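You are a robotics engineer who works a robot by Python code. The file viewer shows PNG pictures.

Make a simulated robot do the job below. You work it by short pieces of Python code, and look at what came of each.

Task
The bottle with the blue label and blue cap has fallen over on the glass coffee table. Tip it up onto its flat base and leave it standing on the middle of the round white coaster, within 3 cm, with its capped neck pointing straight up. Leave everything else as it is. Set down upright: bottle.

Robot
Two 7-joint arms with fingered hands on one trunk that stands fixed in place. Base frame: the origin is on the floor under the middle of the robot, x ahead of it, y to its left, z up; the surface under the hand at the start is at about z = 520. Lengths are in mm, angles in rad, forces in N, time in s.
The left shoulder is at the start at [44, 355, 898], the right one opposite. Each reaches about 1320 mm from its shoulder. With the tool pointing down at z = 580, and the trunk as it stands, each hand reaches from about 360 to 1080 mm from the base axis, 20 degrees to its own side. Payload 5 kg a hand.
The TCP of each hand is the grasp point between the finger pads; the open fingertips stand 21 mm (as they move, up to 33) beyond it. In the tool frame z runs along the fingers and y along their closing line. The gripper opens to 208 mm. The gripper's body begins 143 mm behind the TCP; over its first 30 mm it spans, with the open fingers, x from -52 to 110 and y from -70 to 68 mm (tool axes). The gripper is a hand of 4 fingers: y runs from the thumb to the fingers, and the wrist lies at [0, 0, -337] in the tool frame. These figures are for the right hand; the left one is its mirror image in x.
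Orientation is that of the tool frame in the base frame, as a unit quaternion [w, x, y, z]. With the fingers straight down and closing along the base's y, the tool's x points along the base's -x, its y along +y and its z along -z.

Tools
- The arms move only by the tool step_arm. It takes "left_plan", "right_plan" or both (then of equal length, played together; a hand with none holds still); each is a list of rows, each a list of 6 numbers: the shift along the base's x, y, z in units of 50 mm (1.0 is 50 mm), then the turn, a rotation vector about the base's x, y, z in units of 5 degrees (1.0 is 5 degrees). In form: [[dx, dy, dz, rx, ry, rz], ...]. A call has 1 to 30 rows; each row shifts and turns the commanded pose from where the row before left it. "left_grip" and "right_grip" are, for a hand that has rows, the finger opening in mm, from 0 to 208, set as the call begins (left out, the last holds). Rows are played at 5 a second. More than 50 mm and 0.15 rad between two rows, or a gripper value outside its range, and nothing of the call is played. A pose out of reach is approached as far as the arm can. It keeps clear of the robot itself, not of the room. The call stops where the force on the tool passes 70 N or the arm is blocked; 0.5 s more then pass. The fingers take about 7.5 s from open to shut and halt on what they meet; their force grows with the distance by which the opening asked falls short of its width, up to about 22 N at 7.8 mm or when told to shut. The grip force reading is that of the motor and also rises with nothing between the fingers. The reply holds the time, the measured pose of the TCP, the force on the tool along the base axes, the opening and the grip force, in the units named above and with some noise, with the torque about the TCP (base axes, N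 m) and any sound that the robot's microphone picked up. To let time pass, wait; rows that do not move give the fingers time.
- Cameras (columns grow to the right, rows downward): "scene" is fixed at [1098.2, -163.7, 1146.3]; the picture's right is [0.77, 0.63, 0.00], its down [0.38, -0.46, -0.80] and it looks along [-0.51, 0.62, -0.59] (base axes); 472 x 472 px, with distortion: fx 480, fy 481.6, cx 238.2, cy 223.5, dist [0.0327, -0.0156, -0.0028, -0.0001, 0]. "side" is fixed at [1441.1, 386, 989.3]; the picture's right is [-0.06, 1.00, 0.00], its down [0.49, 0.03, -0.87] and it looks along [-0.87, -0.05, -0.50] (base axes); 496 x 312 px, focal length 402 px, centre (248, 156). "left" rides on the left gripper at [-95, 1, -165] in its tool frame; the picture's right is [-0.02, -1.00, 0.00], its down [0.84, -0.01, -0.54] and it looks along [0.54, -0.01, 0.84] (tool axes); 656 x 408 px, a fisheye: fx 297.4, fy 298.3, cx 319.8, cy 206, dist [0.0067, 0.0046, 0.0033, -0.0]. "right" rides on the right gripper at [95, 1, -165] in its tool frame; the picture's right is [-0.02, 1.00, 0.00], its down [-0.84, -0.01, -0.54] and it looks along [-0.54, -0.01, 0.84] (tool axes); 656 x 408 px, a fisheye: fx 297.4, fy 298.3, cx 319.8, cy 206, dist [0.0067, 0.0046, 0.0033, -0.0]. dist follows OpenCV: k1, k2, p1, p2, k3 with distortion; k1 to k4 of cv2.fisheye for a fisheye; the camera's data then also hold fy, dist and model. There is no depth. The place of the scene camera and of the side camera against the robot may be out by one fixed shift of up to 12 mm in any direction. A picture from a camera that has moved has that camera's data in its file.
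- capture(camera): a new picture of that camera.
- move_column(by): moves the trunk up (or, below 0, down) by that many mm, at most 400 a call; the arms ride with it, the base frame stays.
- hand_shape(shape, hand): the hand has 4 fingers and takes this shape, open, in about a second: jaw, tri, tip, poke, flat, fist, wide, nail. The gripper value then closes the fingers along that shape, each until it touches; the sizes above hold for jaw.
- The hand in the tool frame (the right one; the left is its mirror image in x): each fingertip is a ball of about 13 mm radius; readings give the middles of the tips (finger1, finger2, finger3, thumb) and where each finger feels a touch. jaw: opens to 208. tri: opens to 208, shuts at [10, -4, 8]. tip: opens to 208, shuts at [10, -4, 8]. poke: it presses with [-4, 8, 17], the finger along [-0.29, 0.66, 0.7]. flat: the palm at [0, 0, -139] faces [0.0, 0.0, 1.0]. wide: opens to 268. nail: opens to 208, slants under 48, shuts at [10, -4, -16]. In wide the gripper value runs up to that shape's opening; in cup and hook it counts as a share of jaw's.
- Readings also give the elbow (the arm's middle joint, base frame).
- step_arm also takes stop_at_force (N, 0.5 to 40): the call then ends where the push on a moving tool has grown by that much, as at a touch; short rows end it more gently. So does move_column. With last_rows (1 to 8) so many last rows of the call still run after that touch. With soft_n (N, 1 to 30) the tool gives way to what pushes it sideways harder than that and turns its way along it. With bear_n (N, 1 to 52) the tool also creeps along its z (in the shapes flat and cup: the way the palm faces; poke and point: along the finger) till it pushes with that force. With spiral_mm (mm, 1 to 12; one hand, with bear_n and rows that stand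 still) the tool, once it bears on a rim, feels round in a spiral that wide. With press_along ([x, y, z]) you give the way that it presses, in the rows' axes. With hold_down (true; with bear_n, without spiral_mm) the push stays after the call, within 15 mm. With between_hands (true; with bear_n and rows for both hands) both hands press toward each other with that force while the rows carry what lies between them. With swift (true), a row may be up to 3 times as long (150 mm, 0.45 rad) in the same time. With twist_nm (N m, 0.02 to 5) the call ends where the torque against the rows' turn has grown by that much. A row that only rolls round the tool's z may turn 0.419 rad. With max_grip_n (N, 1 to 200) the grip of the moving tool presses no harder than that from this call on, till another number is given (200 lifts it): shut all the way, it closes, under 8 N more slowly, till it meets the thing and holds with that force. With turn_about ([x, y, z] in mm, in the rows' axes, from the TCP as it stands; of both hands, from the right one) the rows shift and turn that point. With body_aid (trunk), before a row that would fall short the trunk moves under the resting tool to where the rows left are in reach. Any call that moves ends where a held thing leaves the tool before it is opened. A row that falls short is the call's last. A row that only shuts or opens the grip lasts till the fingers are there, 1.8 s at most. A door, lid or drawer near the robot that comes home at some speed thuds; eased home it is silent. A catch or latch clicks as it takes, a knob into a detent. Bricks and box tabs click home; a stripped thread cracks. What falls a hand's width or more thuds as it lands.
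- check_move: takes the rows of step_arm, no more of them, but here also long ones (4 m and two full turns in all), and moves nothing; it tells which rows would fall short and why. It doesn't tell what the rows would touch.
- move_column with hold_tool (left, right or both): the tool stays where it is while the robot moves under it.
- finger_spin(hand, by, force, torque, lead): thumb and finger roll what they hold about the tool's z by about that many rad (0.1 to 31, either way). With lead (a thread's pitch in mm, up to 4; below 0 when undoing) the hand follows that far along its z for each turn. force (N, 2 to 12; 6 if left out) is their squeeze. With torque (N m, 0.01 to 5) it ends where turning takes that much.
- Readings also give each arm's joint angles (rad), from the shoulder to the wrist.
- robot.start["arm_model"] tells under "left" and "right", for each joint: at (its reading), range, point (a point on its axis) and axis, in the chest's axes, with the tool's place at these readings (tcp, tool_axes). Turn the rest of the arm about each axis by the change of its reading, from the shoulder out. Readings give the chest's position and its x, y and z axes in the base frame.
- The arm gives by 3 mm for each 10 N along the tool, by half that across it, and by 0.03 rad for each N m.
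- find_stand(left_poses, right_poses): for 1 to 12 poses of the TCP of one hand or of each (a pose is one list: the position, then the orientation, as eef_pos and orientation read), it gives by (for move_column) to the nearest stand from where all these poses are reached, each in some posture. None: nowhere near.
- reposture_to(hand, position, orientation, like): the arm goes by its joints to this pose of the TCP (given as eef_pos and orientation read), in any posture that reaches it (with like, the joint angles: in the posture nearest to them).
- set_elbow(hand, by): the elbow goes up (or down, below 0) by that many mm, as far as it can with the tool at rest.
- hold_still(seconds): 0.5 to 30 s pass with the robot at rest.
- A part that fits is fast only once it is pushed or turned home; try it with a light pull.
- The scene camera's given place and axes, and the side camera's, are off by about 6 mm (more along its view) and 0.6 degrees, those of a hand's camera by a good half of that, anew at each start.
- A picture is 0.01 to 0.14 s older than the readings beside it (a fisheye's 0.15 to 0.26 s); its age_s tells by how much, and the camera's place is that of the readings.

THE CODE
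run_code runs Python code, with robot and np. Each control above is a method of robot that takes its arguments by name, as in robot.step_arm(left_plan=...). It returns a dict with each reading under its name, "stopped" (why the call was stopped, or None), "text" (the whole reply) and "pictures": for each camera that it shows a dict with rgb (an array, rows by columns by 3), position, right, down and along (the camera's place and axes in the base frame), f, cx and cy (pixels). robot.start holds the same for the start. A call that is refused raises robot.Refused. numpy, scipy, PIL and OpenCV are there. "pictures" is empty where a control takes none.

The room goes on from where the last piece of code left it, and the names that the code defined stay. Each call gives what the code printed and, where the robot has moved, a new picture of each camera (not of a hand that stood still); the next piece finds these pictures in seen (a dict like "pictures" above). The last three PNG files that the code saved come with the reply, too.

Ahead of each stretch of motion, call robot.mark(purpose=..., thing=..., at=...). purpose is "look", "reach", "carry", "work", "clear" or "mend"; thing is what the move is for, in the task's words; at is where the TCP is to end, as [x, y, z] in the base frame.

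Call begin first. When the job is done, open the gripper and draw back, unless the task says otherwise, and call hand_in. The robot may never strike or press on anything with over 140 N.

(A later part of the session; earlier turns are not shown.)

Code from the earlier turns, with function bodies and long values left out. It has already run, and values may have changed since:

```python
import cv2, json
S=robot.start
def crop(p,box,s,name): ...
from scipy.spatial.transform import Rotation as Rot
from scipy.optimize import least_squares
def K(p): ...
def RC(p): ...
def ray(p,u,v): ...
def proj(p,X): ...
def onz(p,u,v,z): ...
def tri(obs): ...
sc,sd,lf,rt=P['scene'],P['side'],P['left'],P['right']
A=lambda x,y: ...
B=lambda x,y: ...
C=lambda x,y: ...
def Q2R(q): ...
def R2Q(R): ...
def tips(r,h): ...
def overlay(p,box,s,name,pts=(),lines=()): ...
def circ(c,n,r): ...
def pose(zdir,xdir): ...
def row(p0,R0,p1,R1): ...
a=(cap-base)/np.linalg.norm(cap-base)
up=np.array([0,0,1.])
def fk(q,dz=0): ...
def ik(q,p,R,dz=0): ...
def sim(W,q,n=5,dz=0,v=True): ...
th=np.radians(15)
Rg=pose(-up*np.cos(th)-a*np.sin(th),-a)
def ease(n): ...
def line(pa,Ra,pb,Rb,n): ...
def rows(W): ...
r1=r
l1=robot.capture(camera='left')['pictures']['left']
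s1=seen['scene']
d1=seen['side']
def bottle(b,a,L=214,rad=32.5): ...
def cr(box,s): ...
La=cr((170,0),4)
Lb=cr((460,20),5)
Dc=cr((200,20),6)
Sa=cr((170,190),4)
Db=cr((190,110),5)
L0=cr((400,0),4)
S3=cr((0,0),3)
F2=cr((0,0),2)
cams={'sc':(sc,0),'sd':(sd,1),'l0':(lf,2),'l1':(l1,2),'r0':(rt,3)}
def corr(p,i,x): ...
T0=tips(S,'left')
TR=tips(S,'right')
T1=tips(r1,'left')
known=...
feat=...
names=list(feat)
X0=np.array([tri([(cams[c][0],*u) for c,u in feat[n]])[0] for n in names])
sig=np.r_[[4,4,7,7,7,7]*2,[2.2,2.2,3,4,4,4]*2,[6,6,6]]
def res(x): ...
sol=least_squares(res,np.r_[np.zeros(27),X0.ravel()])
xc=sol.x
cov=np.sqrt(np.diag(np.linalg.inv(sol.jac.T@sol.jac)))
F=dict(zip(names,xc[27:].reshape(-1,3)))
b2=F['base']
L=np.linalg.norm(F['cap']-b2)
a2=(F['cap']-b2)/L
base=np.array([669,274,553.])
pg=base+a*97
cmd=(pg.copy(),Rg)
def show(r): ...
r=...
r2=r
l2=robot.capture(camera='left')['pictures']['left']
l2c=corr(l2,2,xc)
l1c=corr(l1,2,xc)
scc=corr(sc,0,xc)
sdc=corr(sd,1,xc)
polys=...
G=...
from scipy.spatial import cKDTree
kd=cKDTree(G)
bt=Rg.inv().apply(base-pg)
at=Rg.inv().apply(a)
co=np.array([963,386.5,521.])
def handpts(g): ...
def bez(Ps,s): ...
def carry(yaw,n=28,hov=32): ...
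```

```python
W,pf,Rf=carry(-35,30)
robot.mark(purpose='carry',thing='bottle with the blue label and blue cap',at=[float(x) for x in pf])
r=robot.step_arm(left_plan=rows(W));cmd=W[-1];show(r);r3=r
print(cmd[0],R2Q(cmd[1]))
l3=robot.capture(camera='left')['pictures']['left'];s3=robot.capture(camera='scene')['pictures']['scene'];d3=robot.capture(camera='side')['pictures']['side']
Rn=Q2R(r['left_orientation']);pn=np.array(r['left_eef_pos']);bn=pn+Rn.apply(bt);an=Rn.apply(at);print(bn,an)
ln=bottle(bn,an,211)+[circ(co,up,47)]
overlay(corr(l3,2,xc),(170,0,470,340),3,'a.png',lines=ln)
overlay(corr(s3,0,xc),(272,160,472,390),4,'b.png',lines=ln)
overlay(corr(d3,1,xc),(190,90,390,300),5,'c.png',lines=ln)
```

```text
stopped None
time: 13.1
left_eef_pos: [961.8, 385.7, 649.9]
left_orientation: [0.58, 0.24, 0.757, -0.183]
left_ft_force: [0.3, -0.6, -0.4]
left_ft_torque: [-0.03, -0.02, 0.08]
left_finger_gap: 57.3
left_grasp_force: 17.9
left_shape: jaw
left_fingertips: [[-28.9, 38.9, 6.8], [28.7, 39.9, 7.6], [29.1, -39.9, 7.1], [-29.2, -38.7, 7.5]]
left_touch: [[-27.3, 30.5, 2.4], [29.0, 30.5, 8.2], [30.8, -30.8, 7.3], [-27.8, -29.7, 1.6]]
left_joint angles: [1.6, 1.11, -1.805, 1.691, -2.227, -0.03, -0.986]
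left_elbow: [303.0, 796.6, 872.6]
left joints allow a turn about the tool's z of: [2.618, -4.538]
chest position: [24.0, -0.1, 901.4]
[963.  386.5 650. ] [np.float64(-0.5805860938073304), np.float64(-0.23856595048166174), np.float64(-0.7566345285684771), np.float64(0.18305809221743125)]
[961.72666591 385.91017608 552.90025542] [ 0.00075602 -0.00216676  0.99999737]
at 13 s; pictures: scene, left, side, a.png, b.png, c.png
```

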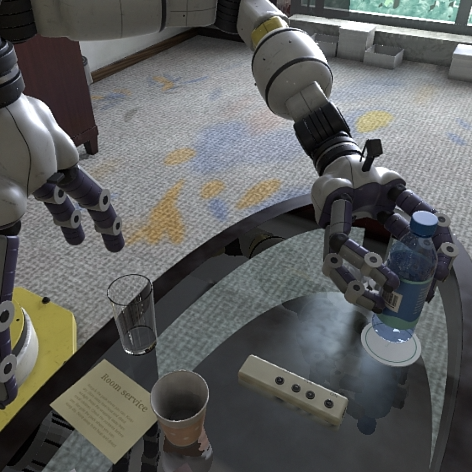

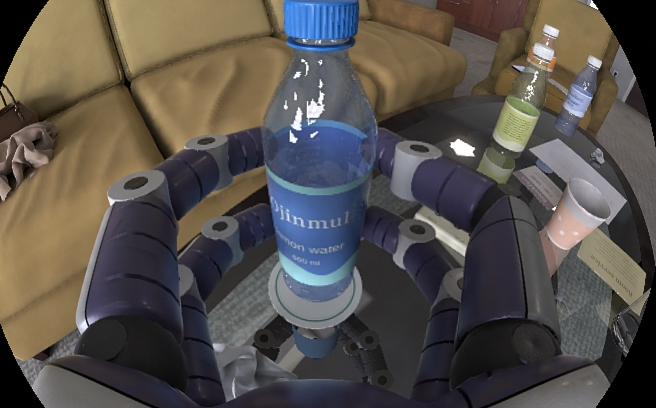

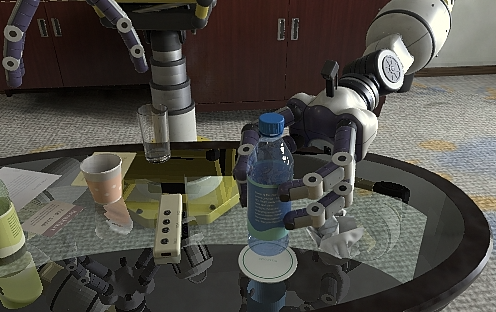

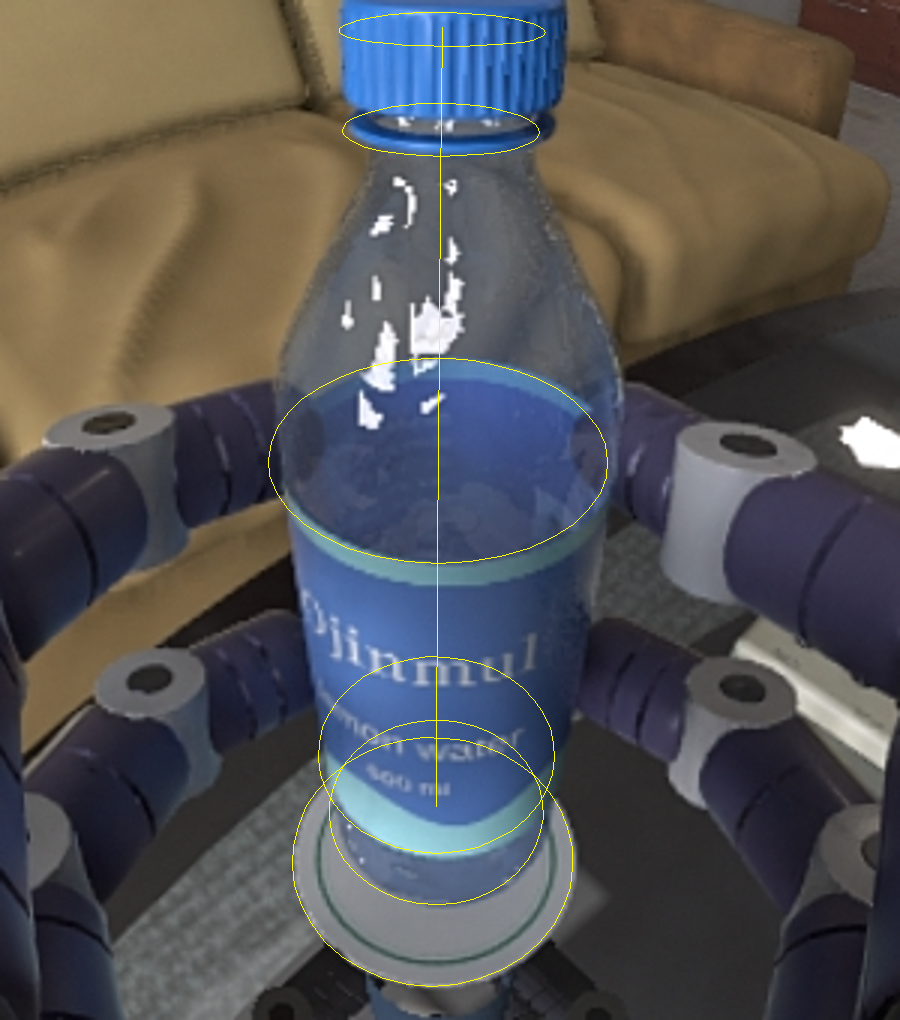

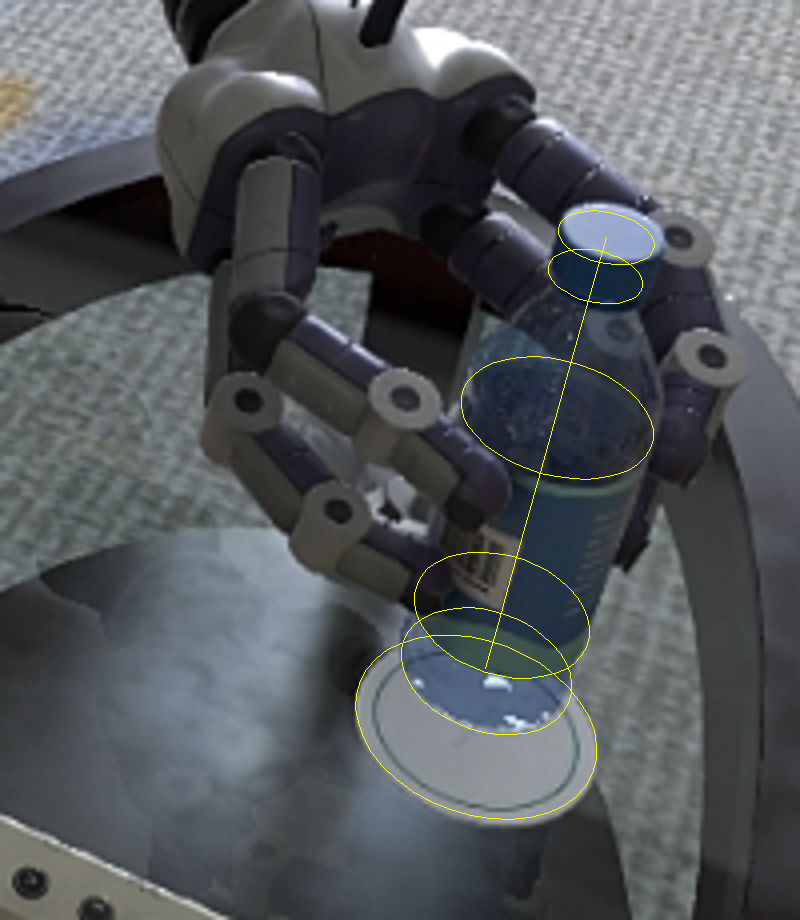

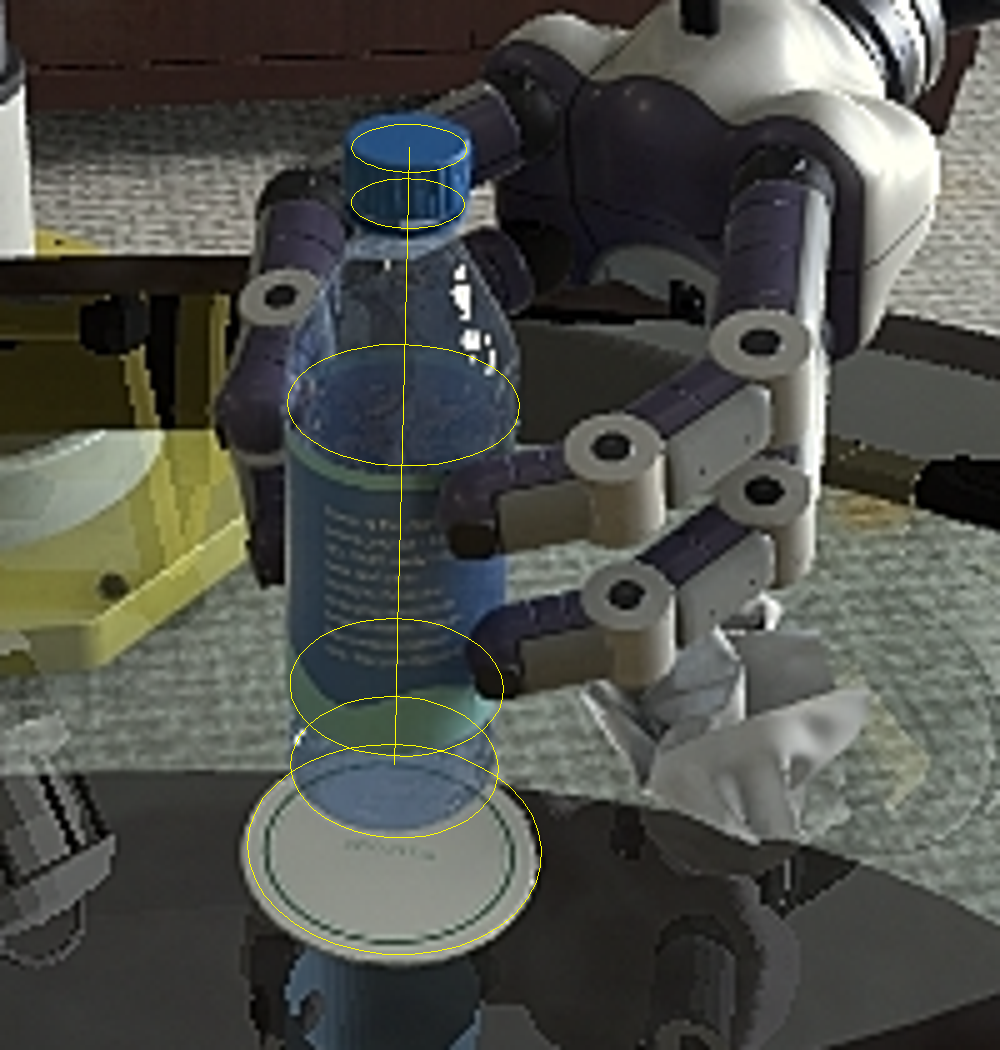

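```python
dz=[5,5,5,5,4,3,2,2,2,2,2,2,2]
pl=[[0.4/50 if i<4 else 0,0,-d/50,0,0,0] for i,d in enumerate(dz)]
r=robot.step_arm(left_plan=pl,stop_at_force=2.5);show(r);r4=r
def look(r):
    l=robot.capture(camera='left')['pictures']['left'];s=robot.capture(camera='scene')['pictures']['scene'];d=robot.capture(camera='side')['pictures']['side']
    ln=bottle(bn,an,213)+[circ(co,up,47)]
    overlay(corr(l,2,xc),(170,0,470,408),2,'a.png',lines=ln)
    overlay(corr(s,0,xc),(272,160,472,390),4,'b.png',lines=ln)
    overlay(corr(d,1,xc),(190,90,390,300),5,'c.png',lines=ln)
    return l,s,d
Rn=Q2R(r['left_orientation']);pn=np.array(r['left_eef_pos']);bn=pn+Rn.apply(bt);an=Rn.apply(at);print(bn,an)
_=look(r)
```

```text
stopped stopped in row 11 (left hand): the force on the tool changed by as much as was asked; the commanded pose now lies on the row's line, as far along as the tool got
time: 15.7
left_eef_pos: [964.9, 386.2, 619.3]
left_orientation: [0.58, 0.24, 0.757, -0.183]
left_ft_force: [0.4, 0.0, 0.7]
left_ft_torque: [-0.02, -0.01, 0.04]
left_finger_gap: 57.3
left_grasp_force: 17.8
left_shape: jaw
left_fingertips: [[-28.9, 38.9, 6.8], [28.7, 39.9, 7.6], [29.1, -39.9, 7.1], [-29.4, -37.3, 7.2]]
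left_touch: [[-27.3, 30.3, 1.6], [28.8, 29.5, 7.7], [30.1, -31.2, 6.5], [-28.4, -29.8, 0.9]]
left_joint angles: [1.496, 1.096, -1.726, 1.663, -2.232, -0.04, -1.026]
left_elbow: [304.6, 791.7, 847.6]
left joints allow a turn about the tool's z of: [2.618, -4.538]
chest position: [24.0, -0.1, 901.4]
stopped in row 11 (left hand): the force on the tool changed by as much as was asked; the commanded pose now lies on the row's line, as far along as the tool got
[964.82666591 386.41017608 522.30025542] [ 0.00075602 -0.00216676  0.99999737]
at 16 s; pictures: scene, left, side, a.png, b.png, c.png
```

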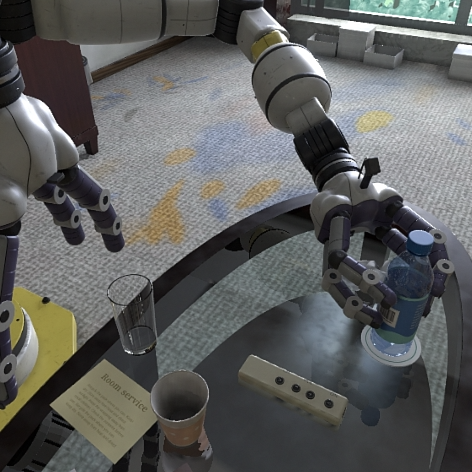

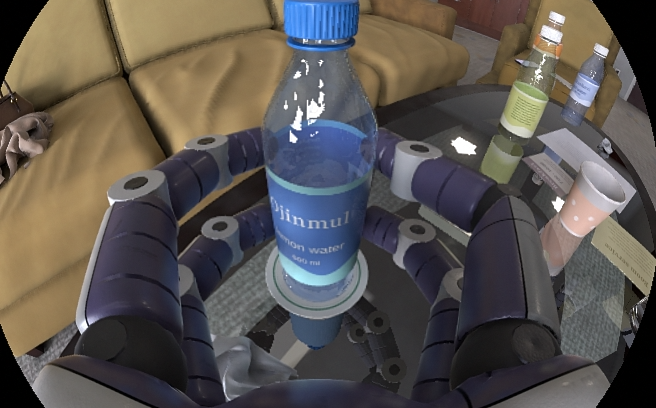

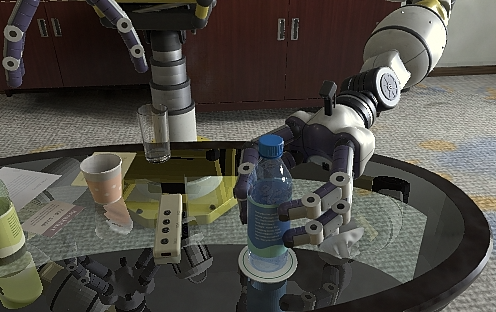

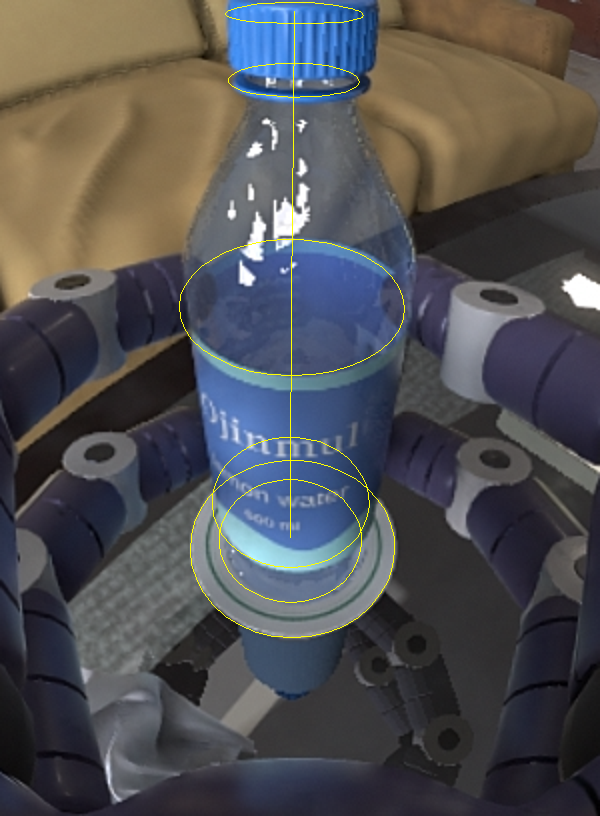

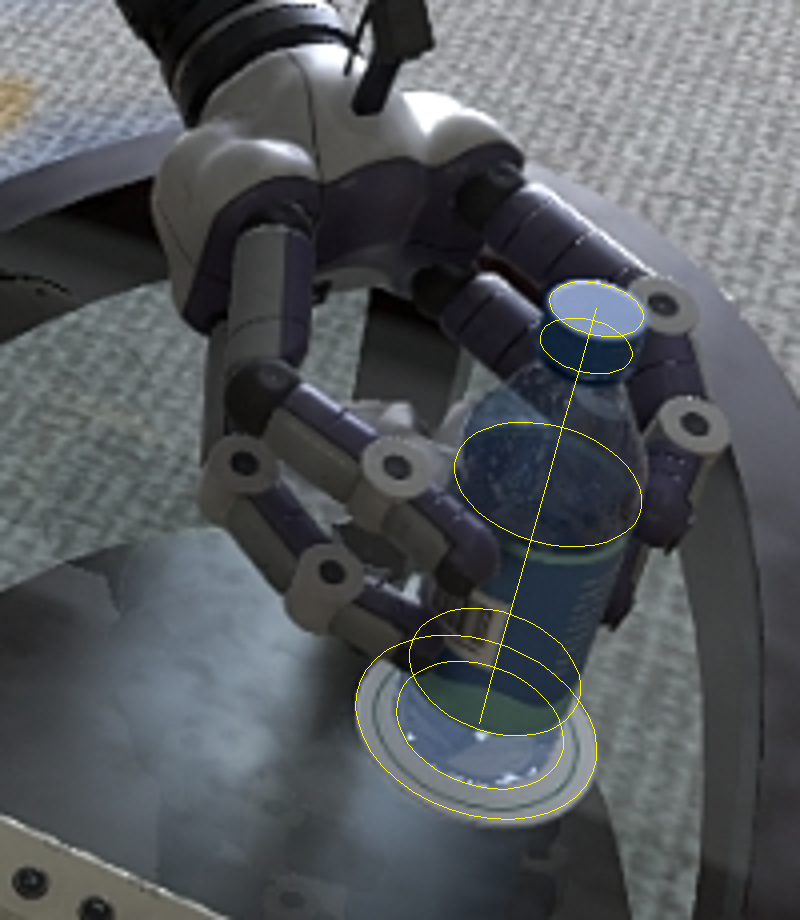

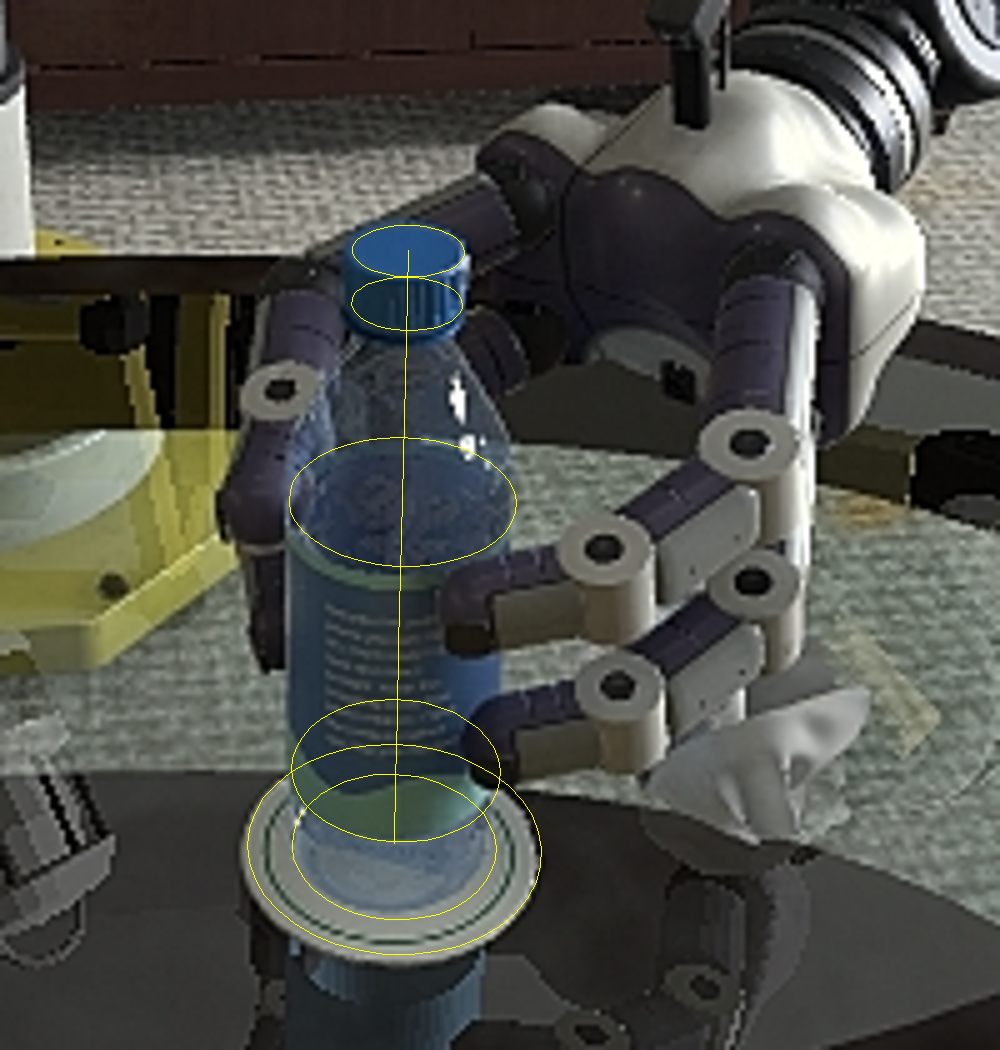

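```python
zt=Rf.apply([0,0,1]);pe=pn-zt*150+up*70
W=[(bez([pn,pn-zt*80+up*15,pe],s),Rf) for s in ease(11)]
ck=robot.check_move(left_plan=rows(W))['text'];print(ck)
robot.mark(purpose='clear',thing='bottle with the blue label and blue cap',at=[float(x) for x in pe])
r=robot.step_arm(left_plan=[[0]*6],left_grip=104);show(r)
if 'every row' in ck and r['left_finger_gap']>92 and not r['stopped']:
    r=robot.step_arm(left_plan=rows(W));show(r)
l5,s5,d5=look(r)
```

```text
every row is in reach
left fingertips at the last pose, as now bent (base frame): [[880.0, 493.0, 754.0], [869.0, 502.0, 698.0], [822.0, 437.0, 698.0], [836.0, 430.0, 755.0]]
stopped None
time: 16.8
left_eef_pos: [965.0, 386.1, 619.2]
left_orientation: [0.58, 0.24, 0.757, -0.183]
left_ft_force: [-0.3, -1.2, -0.1]
left_mean force: [-0.13, 0.08, 0.39]
left_ft_torque: [0.04, 0.01, 0.03]
left_finger_gap: 103.2
left_grasp_force: 0.2
left_shape: jaw
left_fingertips: [[-29.1, 63.9, 7.7], [29.2, 64.9, 8.4], [29.4, -64.9, 8.4], [-30.7, -64.6, 9.0]]
left_joint angles: [1.497, 1.096, -1.728, 1.663, -2.232, -0.042, -1.026]
left_elbow: [306.1, 793.2, 849.6]
left joints allow a turn about the tool's z of: [2.618, -4.538]
chest position: [24.1, -0.1, 901.4]
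stopped None
time: 19.5
left_eef_pos: [846.5, 469.5, 727.2]
left_orientation: [0.58, 0.239, 0.757, -0.183]
left_ft_force: [0.3, 0.2, -0.3]
left_ft_torque: [-0.04, -0.02, -0.02]
left_finger_gap: 103.6
left_grasp_force: 0.2
left_shape: jaw
left_fingertips: [[-29.1, 63.9, 7.7], [29.2, 64.9, 8.4], [29.4, -64.9, 8.4], [-30.7, -64.6, 9.0]]
left_joint angles: [2.367, 1.326, -2.555, 1.934, -2.428, -0.112, -0.696]
left_elbow: [172.1, 844.4, 967.4]
left joints allow a turn about the tool's z of: [2.618, -3.84]
chest position: [24.1, -0.1, 901.4]
at 19 s; pictures: scene, left, side, a.png, b.png, c.png
```

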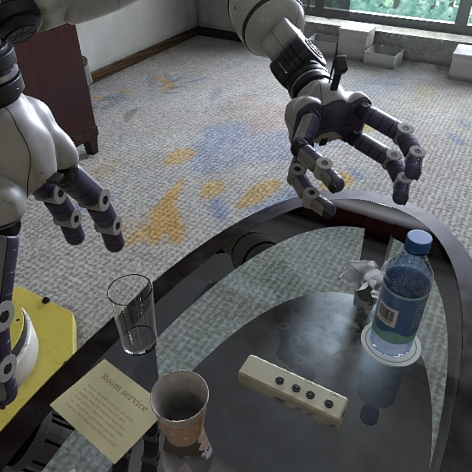

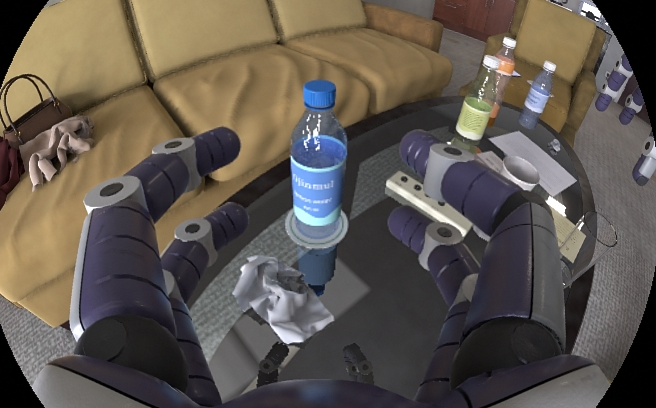

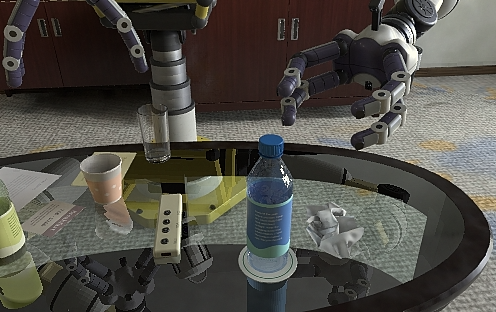

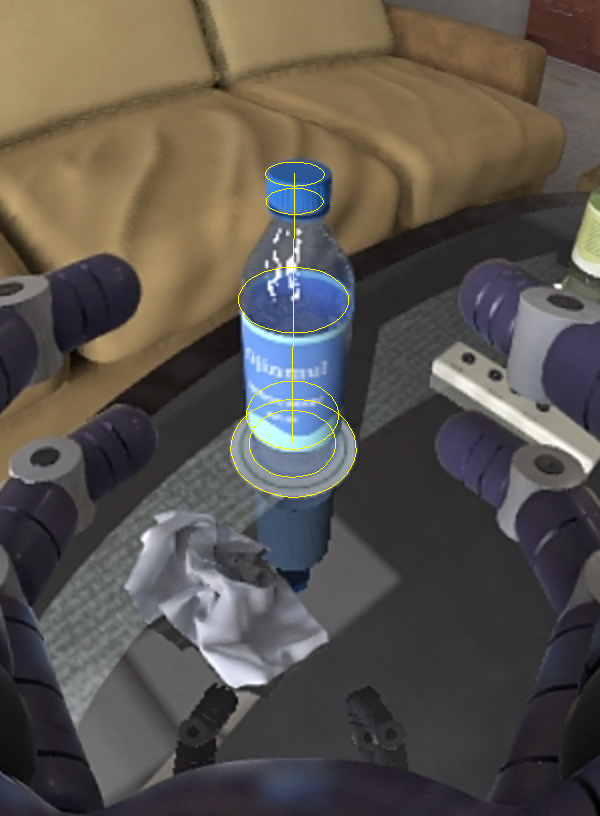

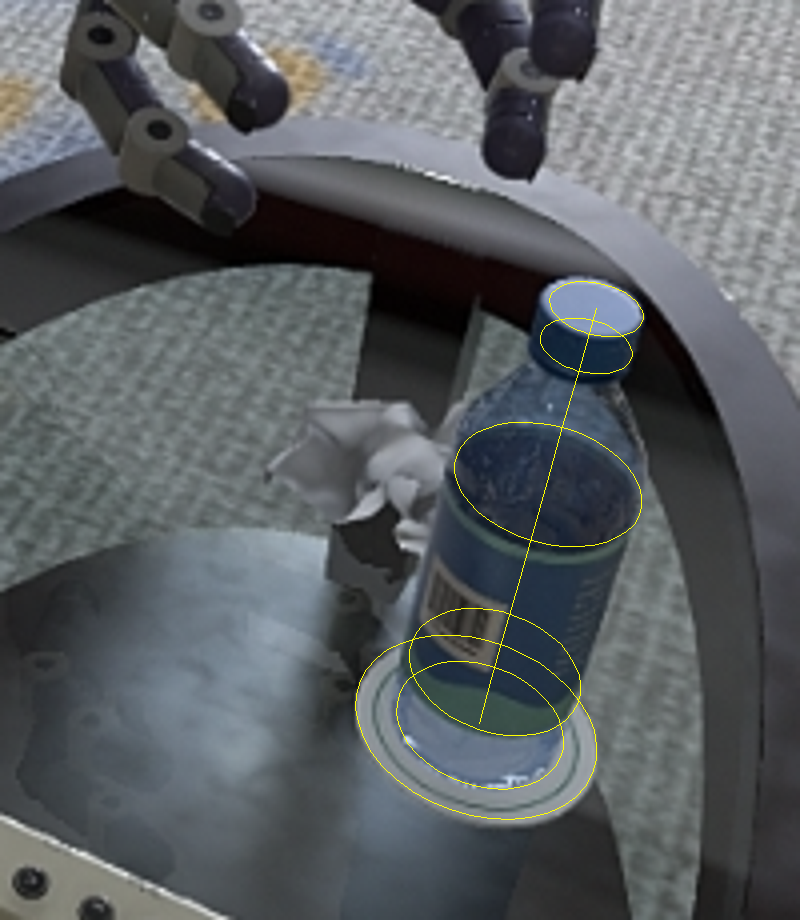

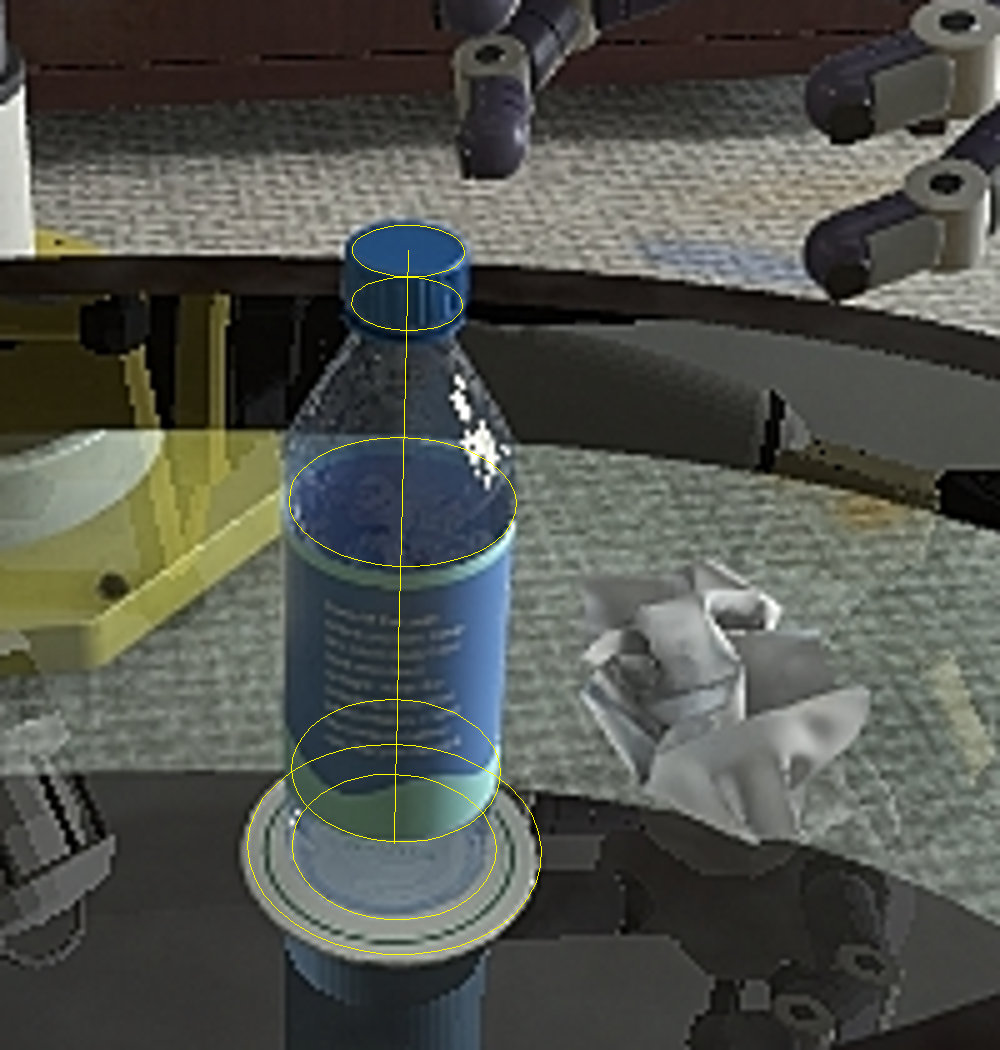

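```python
X,e=tri([(corr(l5,2,xc),*cr((170,0),2)(299,174)),(corr(s5,0,xc),*cr((272,160),4)(592,306)),(corr(d5,1,xc),*cr((190,90),5)(407,248))])
print(X,e,'offset mm',np.linalg.norm(X[:2]-F['coaster'][:2]).round(1))
```

```text
[963.3 385.3 735.4] [0.9, 0.6, 0.5] offset mm 1.4
at 19 s; pictures: none, as the robot has not moved
```

Request:
hand_in()

```text
Handed in.
```

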